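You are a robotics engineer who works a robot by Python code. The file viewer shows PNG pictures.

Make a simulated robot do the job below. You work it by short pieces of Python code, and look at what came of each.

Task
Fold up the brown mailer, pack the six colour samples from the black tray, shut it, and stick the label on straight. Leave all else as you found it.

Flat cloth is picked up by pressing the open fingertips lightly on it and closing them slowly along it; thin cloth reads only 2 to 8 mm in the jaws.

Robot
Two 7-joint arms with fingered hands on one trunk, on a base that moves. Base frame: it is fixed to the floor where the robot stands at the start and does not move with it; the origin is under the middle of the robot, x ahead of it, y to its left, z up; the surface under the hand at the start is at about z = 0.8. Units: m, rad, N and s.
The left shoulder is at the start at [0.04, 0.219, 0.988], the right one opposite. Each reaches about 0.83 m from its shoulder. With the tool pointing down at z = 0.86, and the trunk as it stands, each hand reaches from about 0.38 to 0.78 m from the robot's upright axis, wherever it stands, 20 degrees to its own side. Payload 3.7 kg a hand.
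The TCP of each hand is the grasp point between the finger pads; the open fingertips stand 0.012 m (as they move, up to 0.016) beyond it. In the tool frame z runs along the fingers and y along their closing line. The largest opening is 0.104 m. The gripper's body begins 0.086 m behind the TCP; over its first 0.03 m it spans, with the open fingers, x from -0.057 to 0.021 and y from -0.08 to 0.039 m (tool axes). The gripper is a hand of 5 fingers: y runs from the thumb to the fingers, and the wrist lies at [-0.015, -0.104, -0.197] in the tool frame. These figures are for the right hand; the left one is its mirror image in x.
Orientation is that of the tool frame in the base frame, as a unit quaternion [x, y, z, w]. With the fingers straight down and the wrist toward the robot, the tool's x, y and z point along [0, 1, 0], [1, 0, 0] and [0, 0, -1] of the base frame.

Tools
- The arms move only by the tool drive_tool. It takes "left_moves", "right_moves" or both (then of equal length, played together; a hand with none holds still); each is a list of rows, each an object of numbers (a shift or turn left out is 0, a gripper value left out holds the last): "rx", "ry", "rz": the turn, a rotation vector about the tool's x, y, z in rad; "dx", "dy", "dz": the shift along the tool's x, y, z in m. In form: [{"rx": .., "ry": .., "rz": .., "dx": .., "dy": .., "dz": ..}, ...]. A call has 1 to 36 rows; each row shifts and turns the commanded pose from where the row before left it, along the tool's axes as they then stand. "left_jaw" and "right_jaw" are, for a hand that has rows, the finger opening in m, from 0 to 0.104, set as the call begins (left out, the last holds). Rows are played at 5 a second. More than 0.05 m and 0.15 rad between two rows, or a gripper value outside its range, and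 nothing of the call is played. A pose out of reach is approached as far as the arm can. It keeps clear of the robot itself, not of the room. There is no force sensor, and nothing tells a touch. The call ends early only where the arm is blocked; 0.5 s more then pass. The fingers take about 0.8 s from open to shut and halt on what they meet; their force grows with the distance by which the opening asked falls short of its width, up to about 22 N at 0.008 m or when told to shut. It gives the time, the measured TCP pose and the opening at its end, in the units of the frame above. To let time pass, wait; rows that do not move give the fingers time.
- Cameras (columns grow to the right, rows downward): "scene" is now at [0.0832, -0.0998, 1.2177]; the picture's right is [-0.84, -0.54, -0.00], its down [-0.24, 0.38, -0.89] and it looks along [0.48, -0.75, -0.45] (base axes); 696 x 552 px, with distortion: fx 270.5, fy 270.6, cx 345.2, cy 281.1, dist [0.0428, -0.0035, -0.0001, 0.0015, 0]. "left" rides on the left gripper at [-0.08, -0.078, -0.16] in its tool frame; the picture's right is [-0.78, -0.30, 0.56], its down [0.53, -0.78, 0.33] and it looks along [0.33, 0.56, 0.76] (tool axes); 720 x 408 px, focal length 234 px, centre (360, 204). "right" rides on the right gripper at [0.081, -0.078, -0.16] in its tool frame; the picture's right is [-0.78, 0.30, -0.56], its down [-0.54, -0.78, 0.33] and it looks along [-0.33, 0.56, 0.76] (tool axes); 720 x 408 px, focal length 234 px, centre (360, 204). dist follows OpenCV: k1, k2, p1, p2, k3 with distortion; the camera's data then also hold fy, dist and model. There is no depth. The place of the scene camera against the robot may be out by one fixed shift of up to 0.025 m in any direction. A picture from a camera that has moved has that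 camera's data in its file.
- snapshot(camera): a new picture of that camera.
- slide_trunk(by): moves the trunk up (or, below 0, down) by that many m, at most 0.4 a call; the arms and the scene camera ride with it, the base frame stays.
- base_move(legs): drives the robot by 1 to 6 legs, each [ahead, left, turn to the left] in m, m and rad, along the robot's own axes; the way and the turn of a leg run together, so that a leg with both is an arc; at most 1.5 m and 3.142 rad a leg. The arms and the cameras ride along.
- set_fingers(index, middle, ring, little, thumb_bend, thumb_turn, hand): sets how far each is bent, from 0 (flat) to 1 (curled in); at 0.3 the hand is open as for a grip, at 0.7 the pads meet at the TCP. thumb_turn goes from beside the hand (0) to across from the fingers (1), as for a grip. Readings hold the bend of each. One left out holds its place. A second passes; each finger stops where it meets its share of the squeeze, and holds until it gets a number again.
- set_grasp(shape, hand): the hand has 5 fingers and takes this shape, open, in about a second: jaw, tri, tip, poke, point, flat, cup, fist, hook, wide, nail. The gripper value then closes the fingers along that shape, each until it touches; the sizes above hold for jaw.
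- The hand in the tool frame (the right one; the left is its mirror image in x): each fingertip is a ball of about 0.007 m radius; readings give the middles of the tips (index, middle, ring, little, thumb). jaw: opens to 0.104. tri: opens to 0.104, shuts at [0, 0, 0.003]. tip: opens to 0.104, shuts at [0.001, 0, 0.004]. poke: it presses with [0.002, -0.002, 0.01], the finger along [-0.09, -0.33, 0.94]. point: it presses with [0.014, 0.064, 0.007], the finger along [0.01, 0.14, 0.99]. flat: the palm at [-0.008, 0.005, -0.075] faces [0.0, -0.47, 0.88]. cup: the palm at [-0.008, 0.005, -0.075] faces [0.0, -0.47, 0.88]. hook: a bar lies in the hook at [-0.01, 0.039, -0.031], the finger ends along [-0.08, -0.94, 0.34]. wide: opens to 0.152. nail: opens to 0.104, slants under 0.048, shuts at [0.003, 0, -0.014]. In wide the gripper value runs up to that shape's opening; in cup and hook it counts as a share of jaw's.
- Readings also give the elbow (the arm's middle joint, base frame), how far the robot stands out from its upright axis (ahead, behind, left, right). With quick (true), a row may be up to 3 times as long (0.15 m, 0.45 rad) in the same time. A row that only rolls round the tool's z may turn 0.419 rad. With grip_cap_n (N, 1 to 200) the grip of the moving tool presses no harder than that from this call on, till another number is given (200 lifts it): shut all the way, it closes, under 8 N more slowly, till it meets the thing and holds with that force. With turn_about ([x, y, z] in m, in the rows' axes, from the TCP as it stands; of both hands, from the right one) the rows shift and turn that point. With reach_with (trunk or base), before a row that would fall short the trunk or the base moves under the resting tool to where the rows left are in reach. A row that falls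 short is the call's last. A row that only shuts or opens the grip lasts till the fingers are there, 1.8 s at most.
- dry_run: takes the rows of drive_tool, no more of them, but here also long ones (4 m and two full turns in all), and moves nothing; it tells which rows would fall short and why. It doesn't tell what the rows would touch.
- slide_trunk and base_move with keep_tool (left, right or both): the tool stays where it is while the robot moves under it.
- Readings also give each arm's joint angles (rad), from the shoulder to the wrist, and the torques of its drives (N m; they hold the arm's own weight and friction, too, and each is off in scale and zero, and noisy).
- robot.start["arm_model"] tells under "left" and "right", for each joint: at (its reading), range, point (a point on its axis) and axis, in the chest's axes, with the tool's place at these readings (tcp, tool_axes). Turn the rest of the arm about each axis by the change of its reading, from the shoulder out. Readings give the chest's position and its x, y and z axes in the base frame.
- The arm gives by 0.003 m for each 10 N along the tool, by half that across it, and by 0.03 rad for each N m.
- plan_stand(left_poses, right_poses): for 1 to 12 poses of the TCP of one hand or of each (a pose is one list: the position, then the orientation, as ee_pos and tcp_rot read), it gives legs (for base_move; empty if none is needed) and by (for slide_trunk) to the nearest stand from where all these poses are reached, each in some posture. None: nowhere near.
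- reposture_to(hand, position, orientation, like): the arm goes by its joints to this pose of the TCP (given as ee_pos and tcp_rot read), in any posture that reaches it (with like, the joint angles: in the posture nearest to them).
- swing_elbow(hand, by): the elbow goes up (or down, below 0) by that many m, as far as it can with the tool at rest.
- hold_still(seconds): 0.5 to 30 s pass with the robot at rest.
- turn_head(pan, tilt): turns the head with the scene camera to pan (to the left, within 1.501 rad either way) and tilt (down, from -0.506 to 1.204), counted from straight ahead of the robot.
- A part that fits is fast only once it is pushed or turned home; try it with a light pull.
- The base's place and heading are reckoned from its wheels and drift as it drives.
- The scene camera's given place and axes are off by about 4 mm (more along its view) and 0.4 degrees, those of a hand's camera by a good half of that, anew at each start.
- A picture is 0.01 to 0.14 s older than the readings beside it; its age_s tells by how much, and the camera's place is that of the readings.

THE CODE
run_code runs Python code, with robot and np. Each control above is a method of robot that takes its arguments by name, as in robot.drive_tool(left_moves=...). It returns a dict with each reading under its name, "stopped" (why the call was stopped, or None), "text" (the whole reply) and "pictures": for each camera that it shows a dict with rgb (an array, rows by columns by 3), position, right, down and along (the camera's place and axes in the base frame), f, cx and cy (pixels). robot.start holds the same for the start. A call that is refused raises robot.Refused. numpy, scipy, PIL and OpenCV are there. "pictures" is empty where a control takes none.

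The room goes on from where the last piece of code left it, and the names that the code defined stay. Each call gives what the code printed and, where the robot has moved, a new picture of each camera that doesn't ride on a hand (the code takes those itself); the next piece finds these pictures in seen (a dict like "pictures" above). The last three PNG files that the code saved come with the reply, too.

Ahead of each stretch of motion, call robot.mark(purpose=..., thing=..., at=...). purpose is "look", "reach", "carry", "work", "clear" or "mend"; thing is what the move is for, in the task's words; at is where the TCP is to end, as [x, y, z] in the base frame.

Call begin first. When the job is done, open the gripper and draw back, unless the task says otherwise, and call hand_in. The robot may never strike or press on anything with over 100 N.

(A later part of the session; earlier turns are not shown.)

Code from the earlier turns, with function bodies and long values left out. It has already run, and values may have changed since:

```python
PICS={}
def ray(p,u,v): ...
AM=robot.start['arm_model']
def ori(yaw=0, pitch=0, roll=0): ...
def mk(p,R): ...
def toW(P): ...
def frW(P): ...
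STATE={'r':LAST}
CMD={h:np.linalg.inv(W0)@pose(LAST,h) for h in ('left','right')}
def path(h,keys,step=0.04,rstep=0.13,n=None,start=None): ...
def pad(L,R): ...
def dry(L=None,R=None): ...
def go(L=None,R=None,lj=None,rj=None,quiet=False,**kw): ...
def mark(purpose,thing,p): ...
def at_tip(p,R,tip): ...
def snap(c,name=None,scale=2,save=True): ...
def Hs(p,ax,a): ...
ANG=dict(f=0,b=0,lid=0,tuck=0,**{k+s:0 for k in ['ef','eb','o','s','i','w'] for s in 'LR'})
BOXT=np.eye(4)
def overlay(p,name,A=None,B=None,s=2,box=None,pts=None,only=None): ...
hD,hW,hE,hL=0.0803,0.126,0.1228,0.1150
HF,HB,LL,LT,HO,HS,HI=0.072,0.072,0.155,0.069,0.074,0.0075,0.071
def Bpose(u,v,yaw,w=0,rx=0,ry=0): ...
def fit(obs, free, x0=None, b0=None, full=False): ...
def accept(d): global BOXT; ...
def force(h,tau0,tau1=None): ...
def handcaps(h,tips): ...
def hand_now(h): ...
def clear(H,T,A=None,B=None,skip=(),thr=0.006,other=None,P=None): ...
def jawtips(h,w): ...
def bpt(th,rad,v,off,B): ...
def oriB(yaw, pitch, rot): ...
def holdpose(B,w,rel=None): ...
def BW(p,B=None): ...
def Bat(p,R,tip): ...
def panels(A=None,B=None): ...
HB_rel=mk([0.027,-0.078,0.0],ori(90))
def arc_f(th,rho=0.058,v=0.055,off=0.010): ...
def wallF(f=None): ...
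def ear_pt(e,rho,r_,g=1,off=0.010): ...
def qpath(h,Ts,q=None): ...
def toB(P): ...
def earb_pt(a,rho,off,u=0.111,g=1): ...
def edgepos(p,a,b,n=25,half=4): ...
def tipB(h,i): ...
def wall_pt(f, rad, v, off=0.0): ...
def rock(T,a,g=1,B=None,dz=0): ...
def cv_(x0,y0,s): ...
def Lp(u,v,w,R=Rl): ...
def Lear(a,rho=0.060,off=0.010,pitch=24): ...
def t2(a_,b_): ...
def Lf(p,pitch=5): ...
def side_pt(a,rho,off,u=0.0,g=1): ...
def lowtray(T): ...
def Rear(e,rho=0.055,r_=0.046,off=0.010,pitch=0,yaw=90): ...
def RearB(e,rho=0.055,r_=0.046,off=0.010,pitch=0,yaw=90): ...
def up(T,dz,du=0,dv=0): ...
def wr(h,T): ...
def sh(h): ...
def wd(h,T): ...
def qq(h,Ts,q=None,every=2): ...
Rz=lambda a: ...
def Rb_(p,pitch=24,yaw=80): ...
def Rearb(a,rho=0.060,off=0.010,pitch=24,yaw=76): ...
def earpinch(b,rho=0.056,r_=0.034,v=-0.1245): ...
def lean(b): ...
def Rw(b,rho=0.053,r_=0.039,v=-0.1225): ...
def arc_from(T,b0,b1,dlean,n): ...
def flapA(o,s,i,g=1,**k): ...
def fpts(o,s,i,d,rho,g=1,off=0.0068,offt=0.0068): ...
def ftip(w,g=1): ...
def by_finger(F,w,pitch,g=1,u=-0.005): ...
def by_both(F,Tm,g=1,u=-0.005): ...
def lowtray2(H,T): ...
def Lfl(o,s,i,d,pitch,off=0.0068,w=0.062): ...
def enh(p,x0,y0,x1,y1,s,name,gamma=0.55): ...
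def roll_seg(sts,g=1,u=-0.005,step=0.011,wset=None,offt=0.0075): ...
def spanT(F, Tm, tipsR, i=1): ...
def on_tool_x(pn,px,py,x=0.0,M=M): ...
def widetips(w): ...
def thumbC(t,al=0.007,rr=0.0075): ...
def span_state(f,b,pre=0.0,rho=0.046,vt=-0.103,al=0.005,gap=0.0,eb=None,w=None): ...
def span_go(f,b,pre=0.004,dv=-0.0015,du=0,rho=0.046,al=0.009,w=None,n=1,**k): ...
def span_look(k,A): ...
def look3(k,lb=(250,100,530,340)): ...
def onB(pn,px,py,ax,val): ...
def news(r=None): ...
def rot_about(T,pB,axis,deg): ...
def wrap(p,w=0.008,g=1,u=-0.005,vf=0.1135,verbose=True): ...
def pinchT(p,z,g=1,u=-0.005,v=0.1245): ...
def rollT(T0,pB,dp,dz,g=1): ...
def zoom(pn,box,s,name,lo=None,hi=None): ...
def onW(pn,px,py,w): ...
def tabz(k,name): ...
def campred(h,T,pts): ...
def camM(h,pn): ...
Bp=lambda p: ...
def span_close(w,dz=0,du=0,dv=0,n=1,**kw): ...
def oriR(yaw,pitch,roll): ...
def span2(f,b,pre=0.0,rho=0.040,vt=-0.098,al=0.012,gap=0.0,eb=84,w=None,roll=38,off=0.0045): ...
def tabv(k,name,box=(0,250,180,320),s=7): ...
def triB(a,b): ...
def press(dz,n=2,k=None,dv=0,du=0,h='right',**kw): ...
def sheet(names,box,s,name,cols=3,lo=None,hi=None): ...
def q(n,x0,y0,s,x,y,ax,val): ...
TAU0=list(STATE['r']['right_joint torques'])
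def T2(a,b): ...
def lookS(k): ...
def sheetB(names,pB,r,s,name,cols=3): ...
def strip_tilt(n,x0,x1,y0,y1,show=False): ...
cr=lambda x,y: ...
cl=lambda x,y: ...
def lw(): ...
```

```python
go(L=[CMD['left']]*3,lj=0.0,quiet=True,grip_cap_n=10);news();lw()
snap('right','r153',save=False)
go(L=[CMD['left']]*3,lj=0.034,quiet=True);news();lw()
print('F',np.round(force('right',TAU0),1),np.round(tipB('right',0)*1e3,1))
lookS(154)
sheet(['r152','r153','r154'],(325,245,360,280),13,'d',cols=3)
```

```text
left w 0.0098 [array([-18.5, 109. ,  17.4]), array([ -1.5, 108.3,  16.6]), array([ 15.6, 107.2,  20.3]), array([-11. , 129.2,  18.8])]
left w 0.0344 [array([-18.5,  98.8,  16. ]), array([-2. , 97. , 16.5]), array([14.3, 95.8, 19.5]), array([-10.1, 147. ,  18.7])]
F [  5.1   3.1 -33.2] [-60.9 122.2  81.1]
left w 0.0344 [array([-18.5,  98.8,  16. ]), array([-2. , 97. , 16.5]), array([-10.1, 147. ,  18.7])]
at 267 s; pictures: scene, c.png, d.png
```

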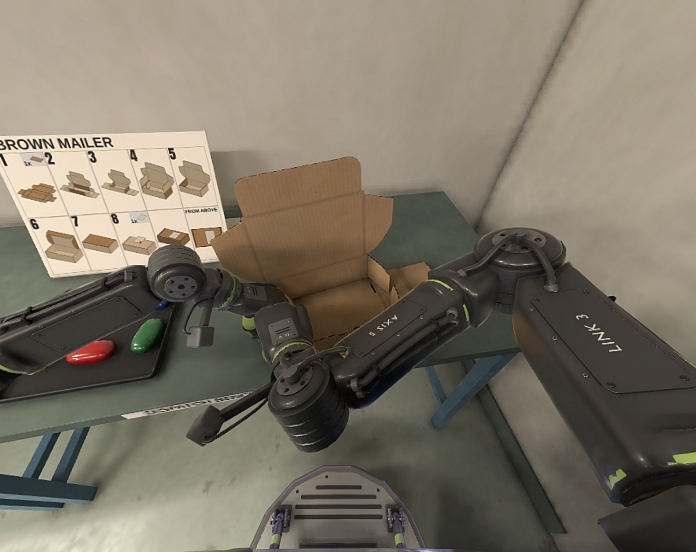

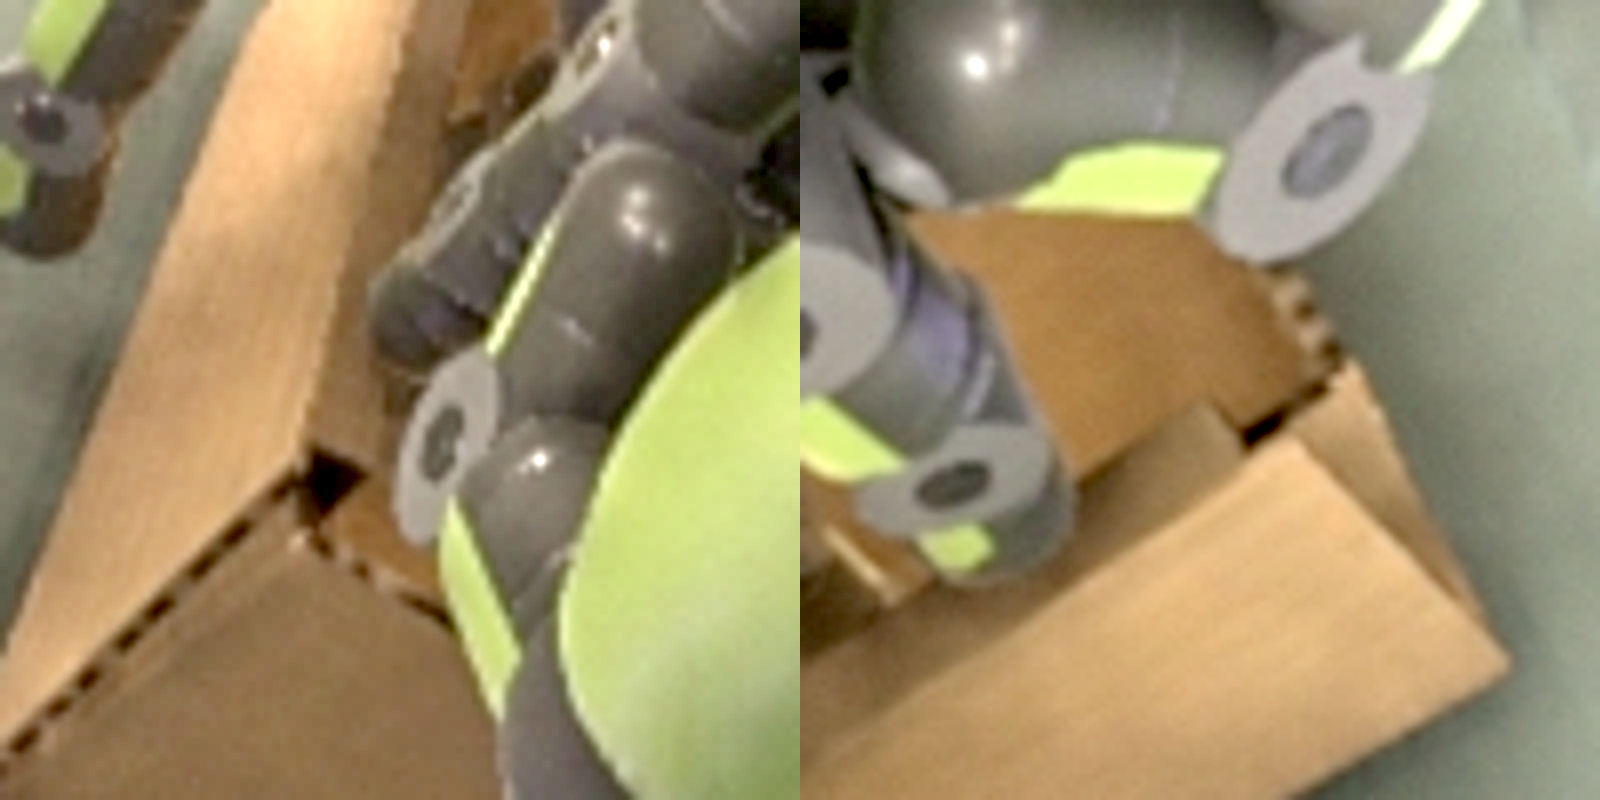

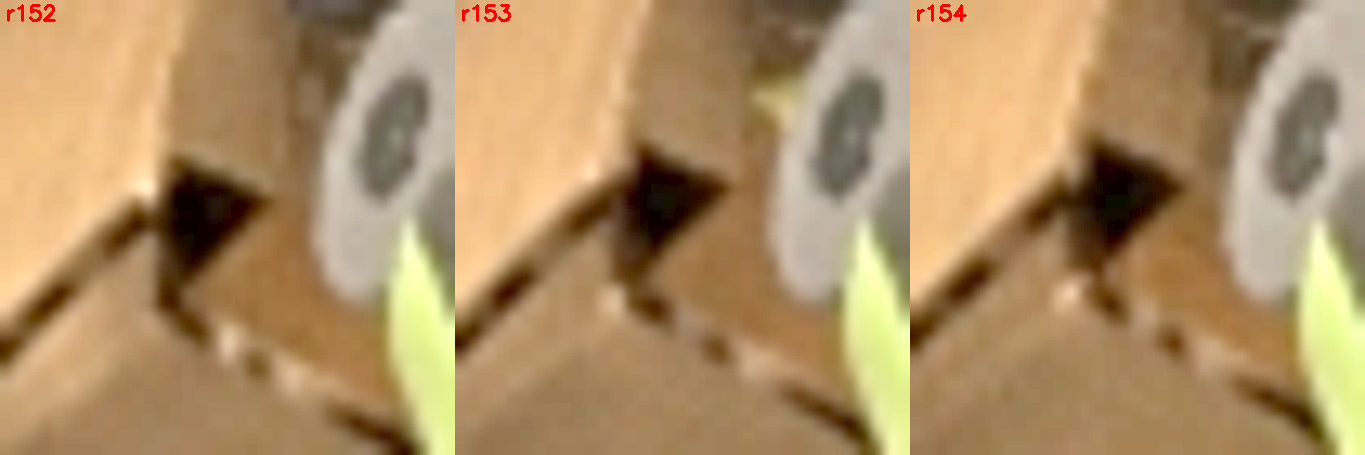

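```python
mark('clear','top of the left inner wall',up(CMD['right'],0.04)[:3,3])
press(0.038,n=5);lw()
lookS(155)
snap('left','l155')
```

```text
err [-0.3  0.1  3.8] tip [-62.  120.9 103.7] tool [2.3 0.5 3. ] F [ 2.   1.2 -1.4]
left w 0.0344 [array([-15.6,  98.4,  15.4]), array([ 0.9, 96.6, 15.9]), array([17.2, 95.4, 18.8]), array([ -7.2, 146.6,  18.1])]
left w 0.0344 [array([-15.6,  98.4,  15.4]), array([ 0.9, 96.6, 15.9]), array([ -7.2, 146.6,  18.1])]
at 268 s; pictures: scene, c.png, l155.png
```

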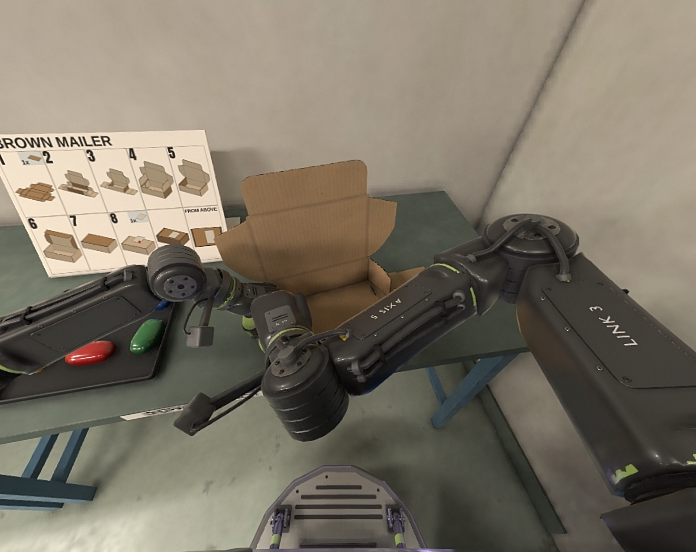

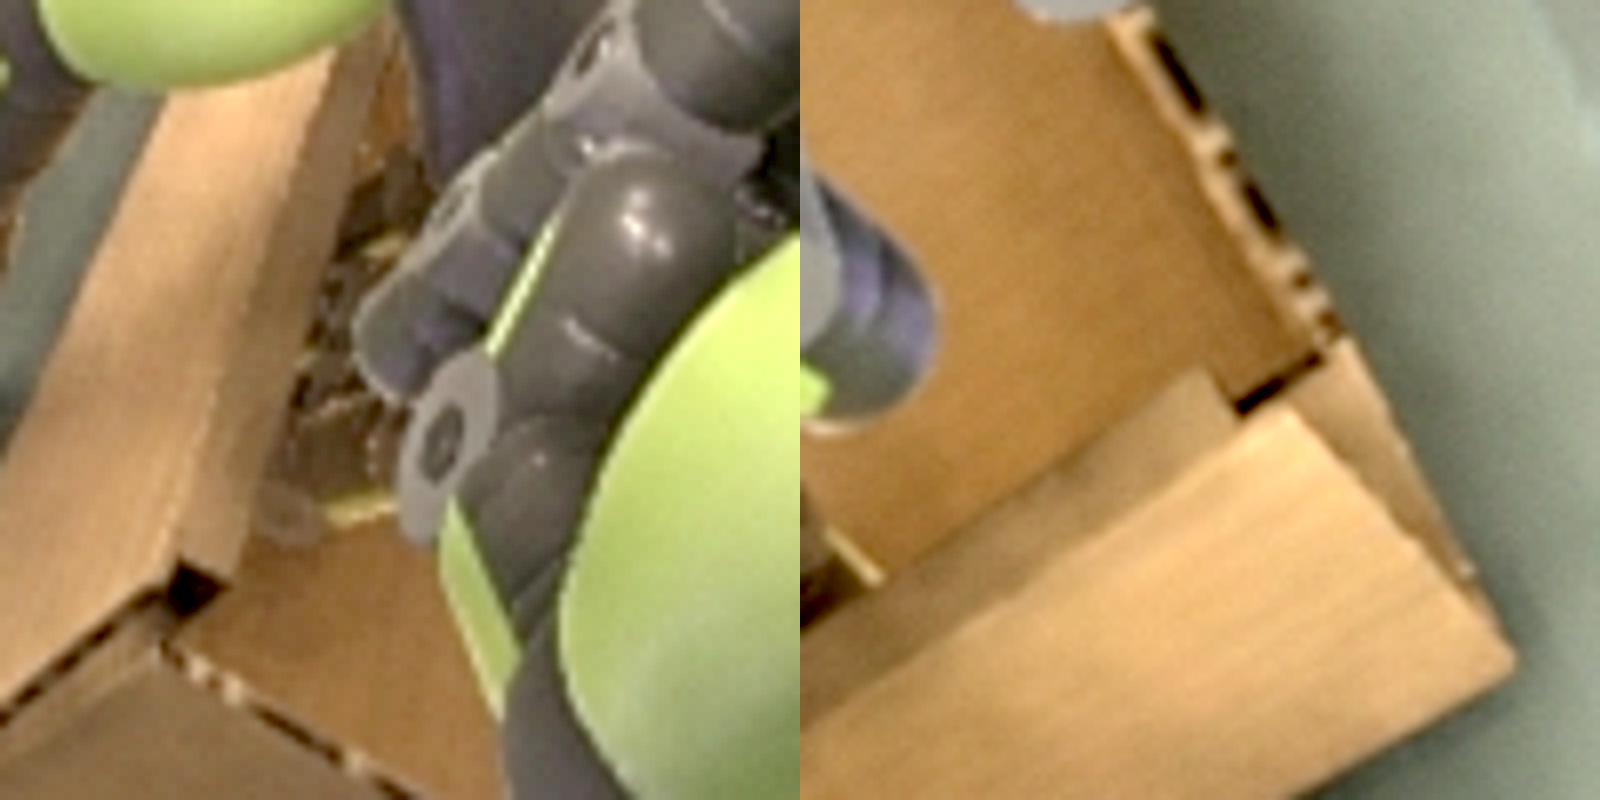

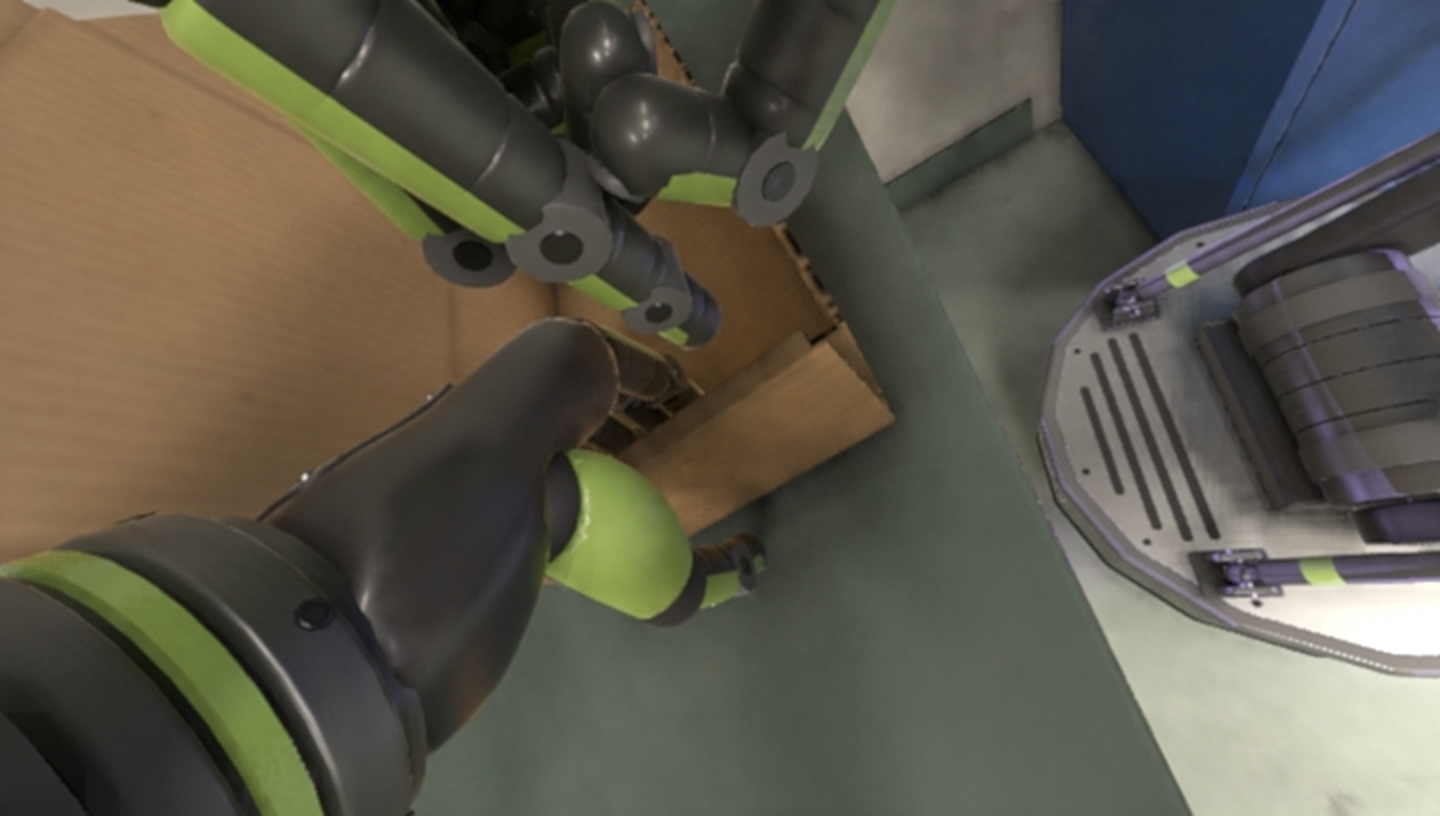

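```python
snap('scene','s155');snap('right','r155')
print(HB_rel,AM['left']['range'],AM['right']['range'])
for px in ((960,770),(1128,1062),(1050,925)):
    o,dd=ray(PICS['s138'],*(np.array(px)/2-0.25));X=o+dd*(0-o[2])/dd[2];print(np.round(toW(X),3))
```

```text
[[-1.     0.     0.     0.027]
 [ 0.     1.     0.    -0.078]
 [ 0.     0.    -1.     0.   ]
 [ 0.     0.     0.     1.   ]] [[-1.15192, 2.96706], [-0.40143, 2.56563], [-2.56563, 2.56563], [0.03491, 2.51327], [-2.86234, 2.86234], [-2.00713, 2.00713], [-3.00197, 3.00197]] [[-1.15192, 2.96706], [-0.40143, 2.56563], [-2.56563, 2.56563], [0.03491, 2.51327], [-2.86234, 2.86234], [-2.00713, 2.00713], [-3.00197, 3.00197]]
[ 0.065 -0.687 -0.802]
[-0.441 -0.729 -0.802]
[-0.244 -0.715 -0.802]
at 268 s; pictures: s155.png, r155.png
```

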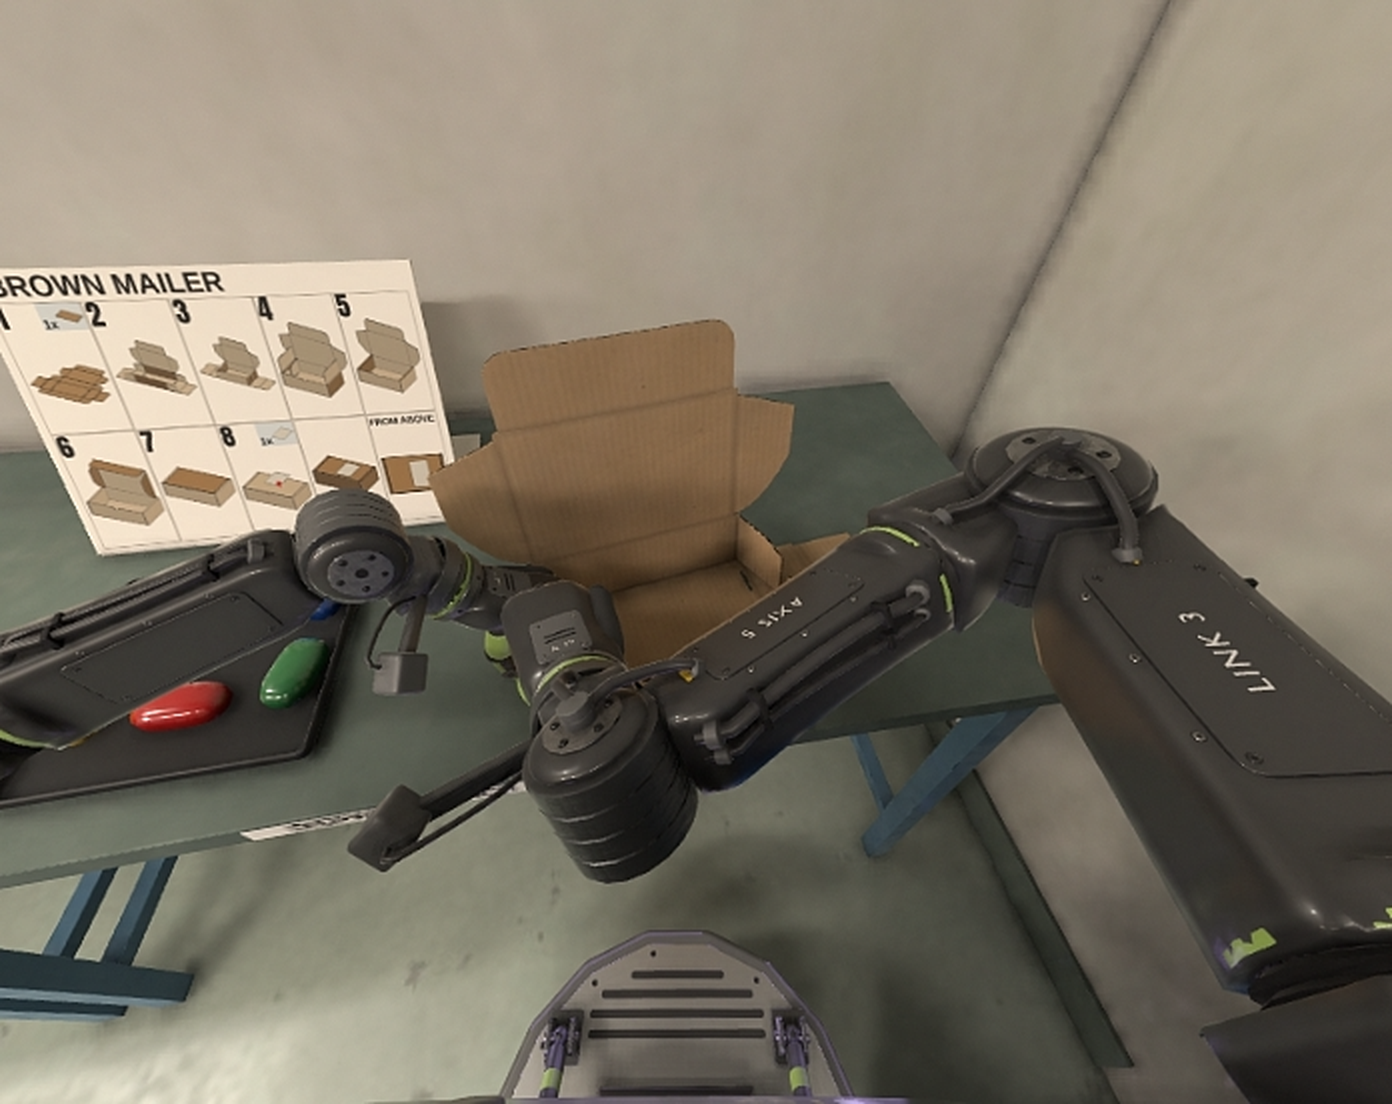

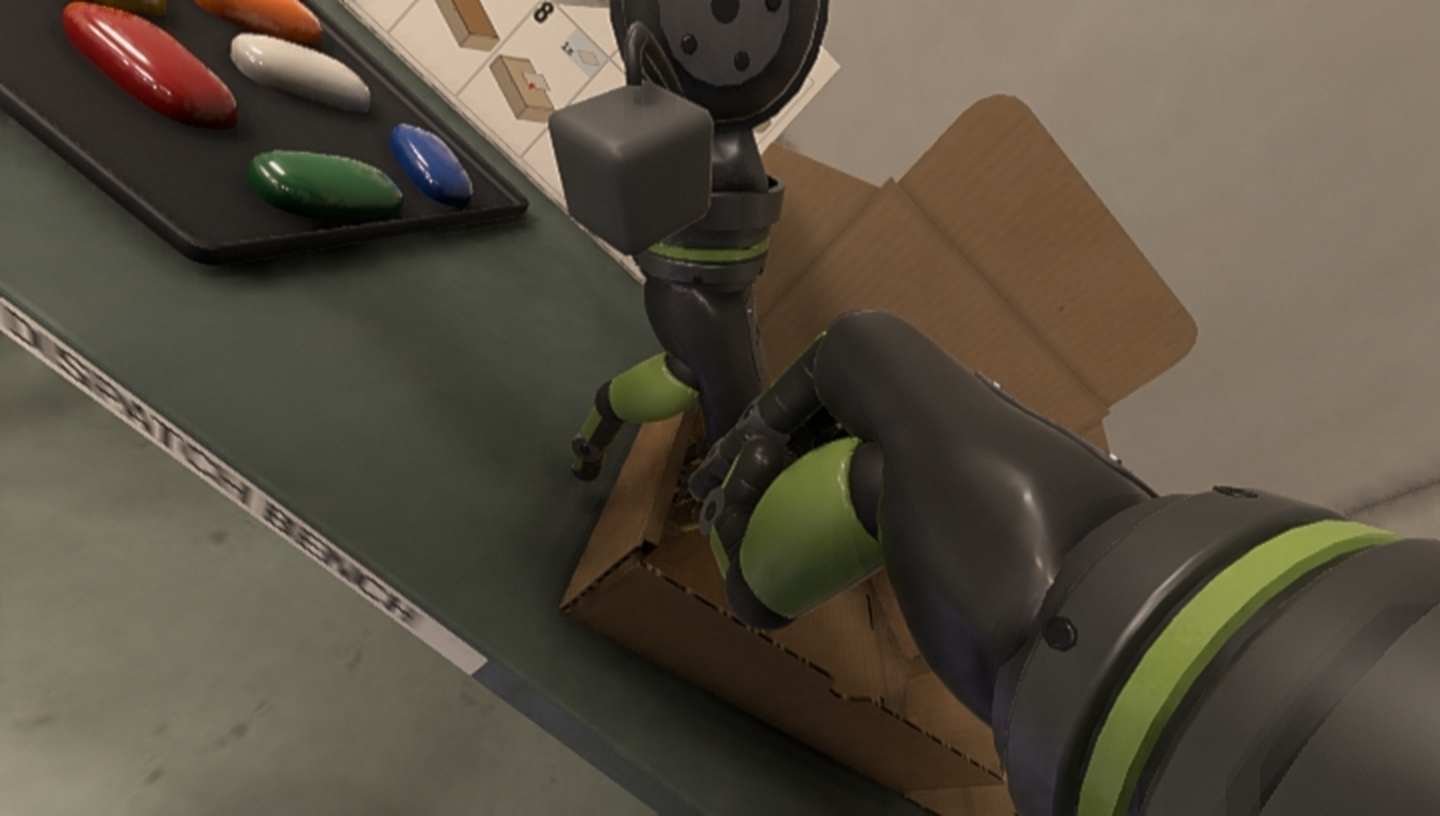

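```python
obs=[('r155','base',(-hD,hW+0.0015,0),561,608),('r155','f',(-hD-HF,hE+0.001,0),640,562),('r155','f',((-hD-HF,hE),(-hD-HF,-hE)),1000,777),('r155','base',((-hD-0.0015,hE,0),(-hD-0.0015,-hE,0)),900,798),
('l155','base',(-hD,hW+0.0015,0),894,421),('s155','base',(hD-0.0015,-hE+0.0015,0.003),736,560),('s155','b',(hD+HB,-hE),739,513)]
d=fit(obs,['u','v','yaw','f','b']);accept(d)
ANG.update(oL=90,sL=90,iL=90,efL=90,ebL=90)
overlay(PICS['s155'],'a',s=3.5,box=(190,140,460,380));overlay(PICS['r155'],'b')
print([np.round(tipB('left',i)*1e3,1) for i in range(5)])
```

```text
{'u': 0.0146, 'v': 0.0061, 'yaw': 10.9191, 'f': 86.8744, 'b': 88.2365} res [-1.6  1.8  0.9  0.5  0.3  0.  -0.6  1.9  0.7 -2.   1.1 -0.7]
[array([-15.8, 103.4,  15.4]), array([  0.8, 103. ,  15.9]), array([ 17.2, 103.2,  18.8]), array([ 31.8, 100.5,  30.9]), array([-11.6, 152.1,  18.1])]
at 268 s; pictures: a.png, b.png
```

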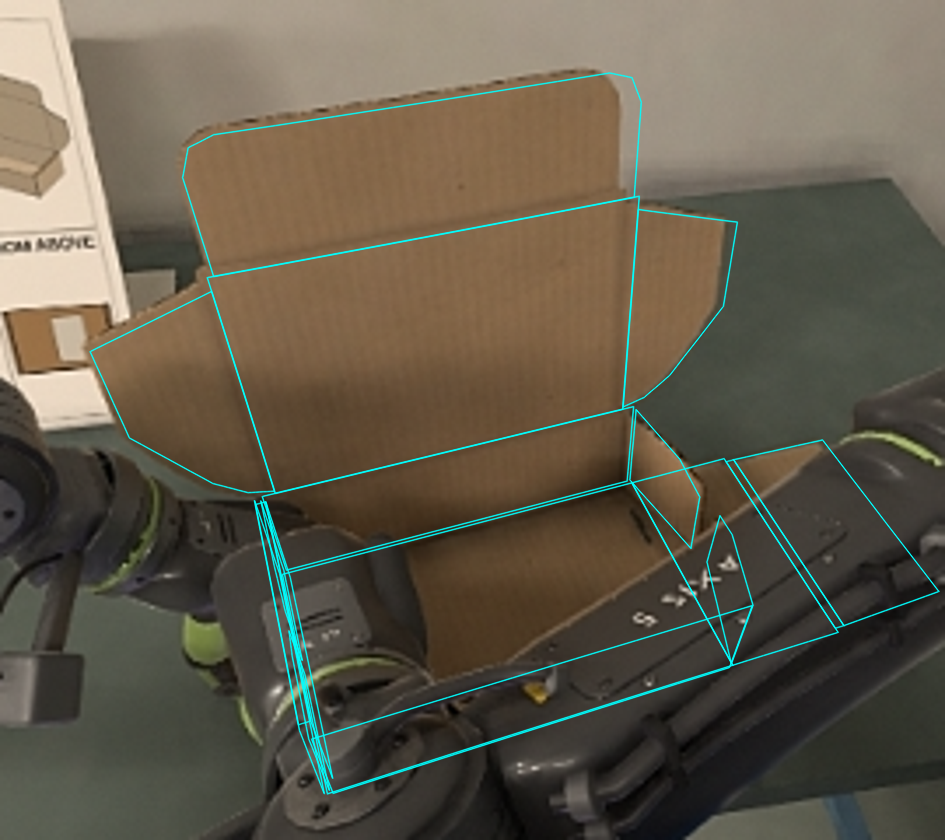

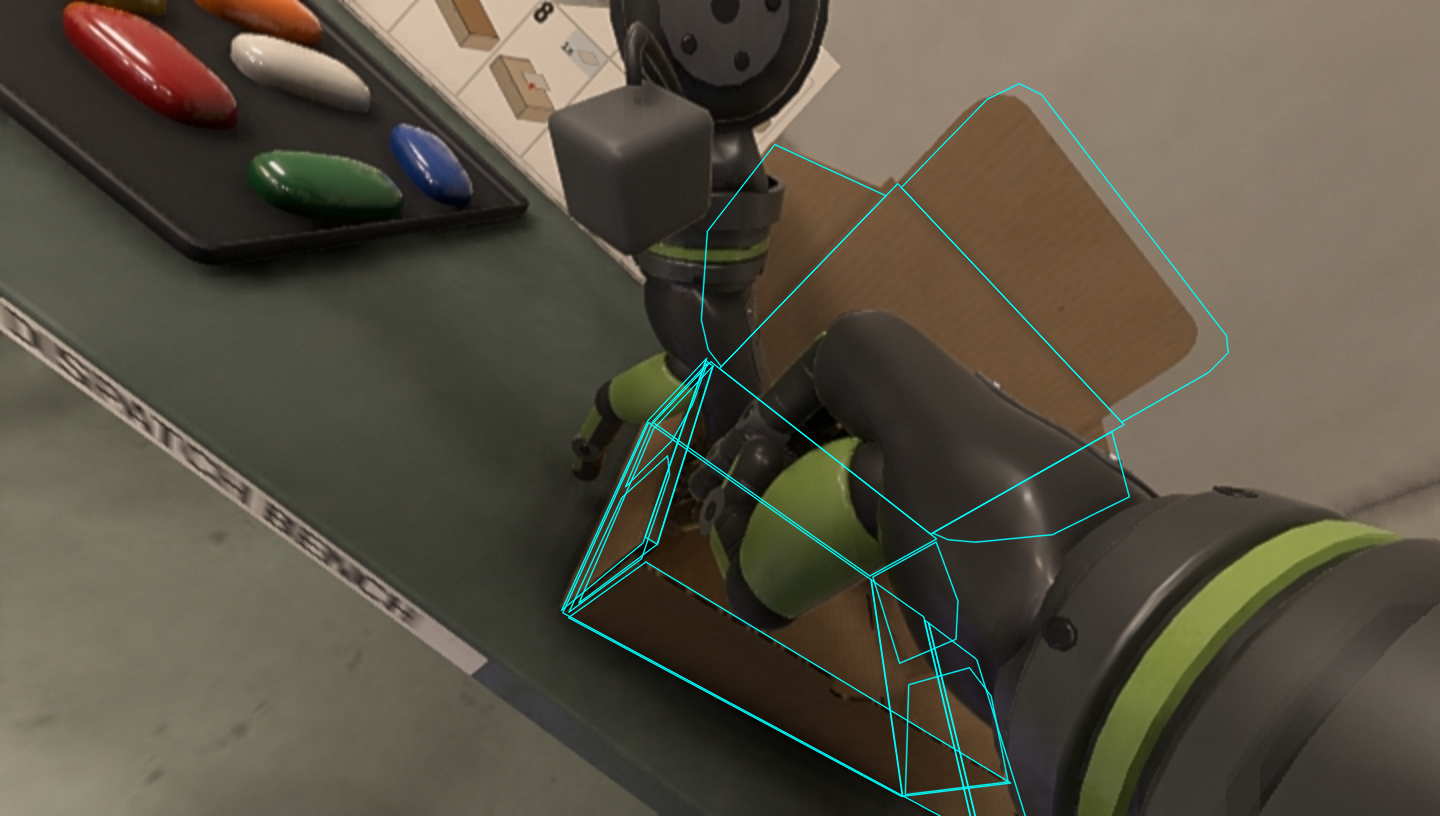

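```python
Bt=Bpose(0.002,0.066,1.0,-0.0015)
def rollB(B,phi):return B@Hs([0,hW+0.0015,0],[-1,0,0],phi)
def fing(F,w,pitch,yaw=90,u=-0.005,B=None):return (BOXT if B is None else B)@at_tip([u,F[1],F[2]],ori(yaw,pitch),ftip(w,-1)[0])
HRj=handcaps('right',jawtips('right',0.062))
Bp_=rollB(Bt,24);P=panels(flapA(-9,-2.5,-2.5,-1),Bp_);print('flap end',(np.linalg.inv(Bt)@np.c_[P['iR'][1],np.ones(4)].T).T[:,:3].round(3))
keys=[fing([0,-0.30,0.082],0.062,54,70,B=Bt),fing([0,-0.232,0.082],0.062,54,80,B=Bt)]
for T in keys:print(clear(HRj,T,flapA(-9,-2.5,-2.5,-1),Bp_,thr=0.02),round(wd('right',T),3))
sts=[((35,16,16,0.058),52,85),((48,22,22,0.056),50,88),((60,28,28,0.054),48,90),((73,35,35,0.052),47,90),((85,42,42,0.05),47,90)]
for (o,s,i,d_),p,y in sts:
    F,_=fpts(o,s,i,d_,0.03,-1);T=fing(F,0.062,p,y,B=Bt);keys.append(T)
    print((o,s,i),F.round(3),clear(HRj,T,flapA(o,s,i,-1,efR=90,ebR=90),Bt,thr=0.008),round(wd('right',T),3))
q0=STATE['r']['right_joint angles']
via=[BOXT@mk([-0.08,0.04,0.125],oriR(-2,17,5)),Bt@mk([-0.075,-0.13,0.135],oriR(15,15,22)),Bt@mk([-0.03,-0.28,0.11],ori(62,40))]
R=path('right',via+keys);qq('right',R,every=3);dry(R=R[:36])
```

```text
flap end [[-0.077 -0.181  0.125]
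 [-0.074 -0.252  0.137]
 [ 0.074 -0.252  0.137]
 [ 0.077 -0.181  0.125]]
{'t2-table': 12} 0.532
{'i0-iR': 15, 'i1-iR': 16, 'm0-iR': 13, 'm1-iR': 14, 'r0-iR': 17, 'r1-iR': 18, 't2-table': 12} 0.53
(35, 16, 16) [ 0.    -0.222  0.099] {'i1-iR': 0, 'i2-iR': -1, 'm1-iR': 0, 'm2-iR': 1, 'r1-iR': 6, 'r2-iR': 3} 0.532
(48, 22, 22) [ 0.    -0.185  0.119] {'i1-iR': 7, 'i2-iR': -1, 'm1-iR': 6, 'm2-iR': 0, 'r2-iR': 3} 0.516
(60, 28, 28) [ 0.    -0.148  0.125] {'i2-iR': 0, 'm2-iR': 0, 'r2-iR': 3} 0.504
(73, 35, 35) [ 0.    -0.111  0.117] {'i2-iR': 0, 'm2-iR': 0, 'r2-iR': 4} 0.493
(85, 42, 42) [ 0.    -0.083  0.099] {'t2-efR': 4, 't1-oR': 6, 't2-oR': -3, 'i2-iR': 0, 'm2-iR': 0, 'r2-iR': 4} 0.493
0 [-0.072  0.075  0.113] wd 0.276 [ 1.46  0.21 -1.71  2.34  0.4  -1.71  1.75]  margin 0.17
3 [-0.071 -0.026  0.131] wd 0.232 [ 1.46  0.83 -1.6   2.5   0.58 -1.16  1.58]  margin 0.01
6 [-0.063 -0.115  0.131] wd 0.277 [ 1.55  1.31 -1.79  2.34  1.05 -0.33  0.76]  margin 0.18
9 [-0.043 -0.169  0.122] wd 0.347 [ 1.29  1.37 -1.57  2.07  2.57 -0.37 -1.16]  margin 0.29
12 [-0.016 -0.235  0.089] wd 0.466 [ 0.68  1.18 -0.93  1.54  2.81 -0.99 -1.73]  margin 0.05
15 [-0.004 -0.202  0.052] wd 0.528 [ 0.72  0.89 -0.94  1.18  2.79 -1.34 -1.84]  margin 0.07
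18 [ 0.    -0.116  0.097] wd 0.506 [ 0.92  0.78 -1.04  1.33  2.64 -1.29 -1.63]  margin 0.22
20 [-0.001 -0.046  0.073] wd 0.493 [ 0.89  0.68 -1.1   1.4   2.57 -1.12 -1.61]  margin 0.3
every row is in reach
right fingertips at the last pose, as now bent (base frame): [[0.365, -0.603, 0.876], [0.366, -0.645, 0.906], [0.38, -0.656, 0.91], [0.39, -0.665, 0.913], [0.352, -0.636, 0.903]]
at 268 s; pictures: scene
```

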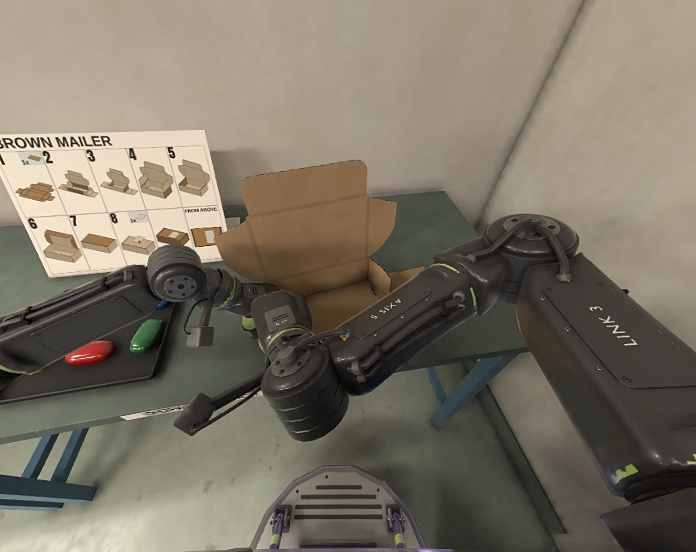

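```python
Rv=[BOXT@mk([-0.08,0.04,0.128],oriR(-2,17,5)),Bt@mk([-0.075,-0.15,0.135],oriR(15,15,22)),Bt@mk([-0.03,-0.295,0.105],ori(64,44))]
R=path('right',Rv)
Ld=Bt@mk([-0.010,0.1183-0.007+0.0325,0.0225],ori(-90+1,-3))
L1=path('left',[Ld],step=0.02)
Lup=[up(Ld,0.02,0,-0.012),up(Ld,0.075,0,-0.02),Bt@mk([-0.02,0.04,0.125],ori(-90,0)),Bt@mk([-0.028,-0.120,0.105],ori(-90,0))]
L=[CMD['left']]+L1+path('left',Lup,start=Ld)
L,R=pad(L,R);print(len(L),len(L1))
HL=handcaps('left',jawtips('left',0.05));HR=hand_now('right')
for i,(a,b) in enumerate(zip(L,R)):
    B=BOXT if i<2 else (Bt if i>len(L1)-1 else None)
    print(i,np.round(a[:3,3],3),clear(HL,a,B=B,other=(HR,b)) if B is not None else '',clear(HR,b,B=B) if B is not None else clear(HR,b))
qq('left',L,every=4);dry(L,R)
```

```text
15 5
0 [-0.023  0.129  0.019] {'i2-base': 4, 'm2-base': 5, 'i2-table': 6} {}
1 [-0.02   0.145  0.019] {'i2-base': 5, 'm2-base': 6, 'i2-efL': 5, 'm2-ebL': 5, 'l0-ebL': 4, 'l0-oL': 6, 'i0-sL': 3, 'r0-sL': 5, 'l0-sL': 0, 'i0-iL': 3, 'i2-iL': 2, 'm2-iL': 2, 'r0-iL': 5, 'r2-iL': 4, 'l0-iL': 0, 'l1-iL': 4} {}
2 [-0.018  0.161  0.02 ]  {}
3 [-0.015  0.177  0.02 ]  {}
4 [-0.013  0.193  0.021]  {}
5 [-0.011  0.21   0.021] {'i2-efL': 4, 'm2-efL': 6, 'm2-ebL': 4, 'r2-ebL': 5, 'l0-ebL': 2, 'l1-ebL': 5, 'l0-oL': 4, 'i0-sL': 4, 'm0-sL': 6, 'r0-sL': 4, 'l0-sL': -2, 'l1-sL': 4, 'i0-iL': 4, 'i2-iL': 1, 'm0-iL': 6, 'm2-iL': 1, 'r0-iL': 4, 'r2-iL': 2, 'l0-iL': -2, 'l1-iL': 2, 'l2-iL': 4} {}
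6 [-0.011  0.195  0.054] {} {}
7 [-0.011  0.191  0.091] {} {}
8 [-0.013  0.163  0.113] {} {}
9 [-0.017  0.128  0.122] {} {}
10 [-0.019  0.091  0.123] {} {}
11 [-0.021  0.054  0.123] {} {}
12 [-0.023  0.018  0.12 ] {} {}
13 [-0.024 -0.019  0.114] {} {}
14 [-0.024 -0.054  0.103] {} {}
0 [-0.023  0.129  0.019] wd 0.353 [ 0.9   0.91 -1.08  2.05  1.31 -1.11 -0.22]  margin 0.47
4 [-0.013  0.193  0.021] wd 0.373 [ 0.88  1.06 -1.03  1.97  1.57 -1.12 -0.61]  margin 0.54
8 [-0.013  0.163  0.113] wd 0.364 [ 1.08  0.98 -0.96  2.    1.68 -1.3  -0.48]  margin 0.51
12 [-0.023  0.018  0.12 ] wd 0.384 [ 1.19  0.57 -1.09  1.91  1.46 -1.28 -0.18]  margin 0.6
14 [-0.024 -0.054  0.103] wd 0.416 [ 1.21  0.36 -1.17  1.77  1.35 -1.25 -0.12]  margin 0.74
every row is in reach
left fingertips at the last pose, as now bent (base frame): [[0.332, -0.631, 0.902], [0.348, -0.635, 0.902], [0.365, -0.64, 0.905], [0.378, -0.645, 0.918], [0.349, -0.585, 0.903]]
right fingertips at the last pose, as now bent (base frame): [[0.299, -0.776, 0.906], [0.283, -0.812, 0.939], [0.29, -0.828, 0.942], [0.296, -0.841, 0.946], [0.274, -0.798, 0.935]]
at 268 s; pictures: scene
```

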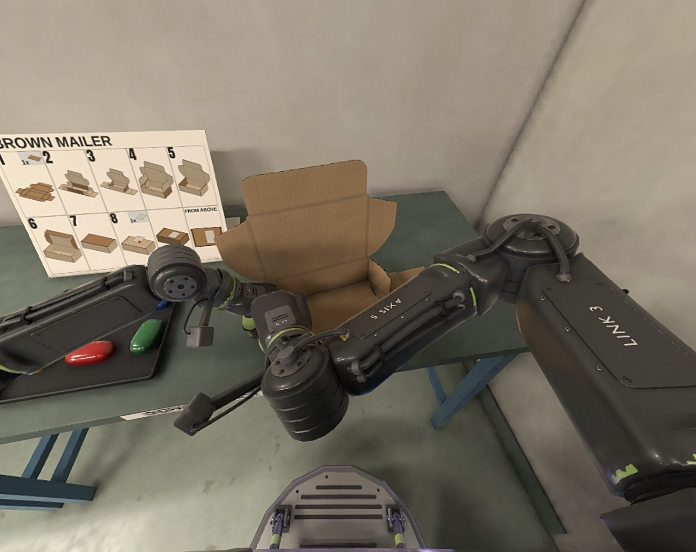

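```python
Ld=Bt@mk([-0.010,0.1183-0.007+0.0245,0.0235],ori(-90+1,-5))
L1=path('left',[Ld],step=0.018)
Lup=[up(Ld,0.012,0,-0.011),up(Ld,0.075,0,-0.014),Bt@mk([-0.02,0.04,0.125],ori(-90,0)),Bt@mk([-0.028,-0.115,0.108],ori(-90,0))]
L=[CMD['left']]+L1+[Ld]+path('left',Lup,start=Ld,step=0.035)
HL=hand_now('left')
for i,a in enumerate(L[len(L1):]):print(i,np.round(a[:3,3],3),clear(HL,a,B=Bt))
mark('reach','right ears and right flap of the mailer',L[-1][:3,3])
go(L,R);news()
snap('right','r156');snap('left','l156');snap('scene','s156')
```

```text
0 [-0.01   0.202  0.022] {'i2-efL': 3, 'm2-ebL': 5, 'r2-ebL': 4, 'l0-sL': 6, 'i2-iL': 0, 'm2-iL': 1, 'r2-iL': 1, 'l0-iL': 6, 'l2-iL': 4}
1 [-0.01   0.202  0.022] {'i2-efL': 3, 'm2-ebL': 5, 'r2-ebL': 4, 'l0-sL': 6, 'i2-iL': 0, 'm2-iL': 1, 'r2-iL': 1, 'l0-iL': 6, 'l2-iL': 4}
2 [-0.01   0.189  0.05 ] {}
3 [-0.01   0.189  0.082] {}
4 [-0.012  0.174  0.109] {}
5 [-0.015  0.144  0.119] {}
6 [-0.018  0.112  0.123] {}
7 [-0.02   0.079  0.123] {}
8 [-0.022  0.047  0.123] {}
9 [-0.023  0.014  0.12 ] {}
10 [-0.024 -0.018  0.115] {}
11 [-0.024 -0.049  0.106] {}
left pos [-0.0246 -0.0503  0.1062] err mm [-0.6 -0.8 -0.3] rot 0.008 w 0.0346 q [ 1.19  0.39 -1.14  1.8   1.35 -1.26 -0.12] elb [-0.07  0.33  0.21]
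   tips [[-29.3, -74.1, 102.5], [-12.7, -74.5, 102.9], [3.7, -74.1, 105.8], [18.3, -76.2, 118.0], [-25.1, -25.3, 102.8]]
right pos [-0.0262 -0.2306  0.1047] err mm [-3.4 -1.1  1.2] rot 0.008 w 0.0001 q [ 0.75  1.26 -1.    1.66  2.85 -0.9  -1.71] elb [-0.39 -0.47  0.24]
   tips [[-27.3, -227.4, 102.9], [-32.9, -266.7, 135.9], [-21.6, -280.5, 138.8], [-14.4, -291.3, 143.8], [-46.2, -255.5, 131.8]]
at 273 s; pictures: scene, r156.png, l156.png, s156.png
```

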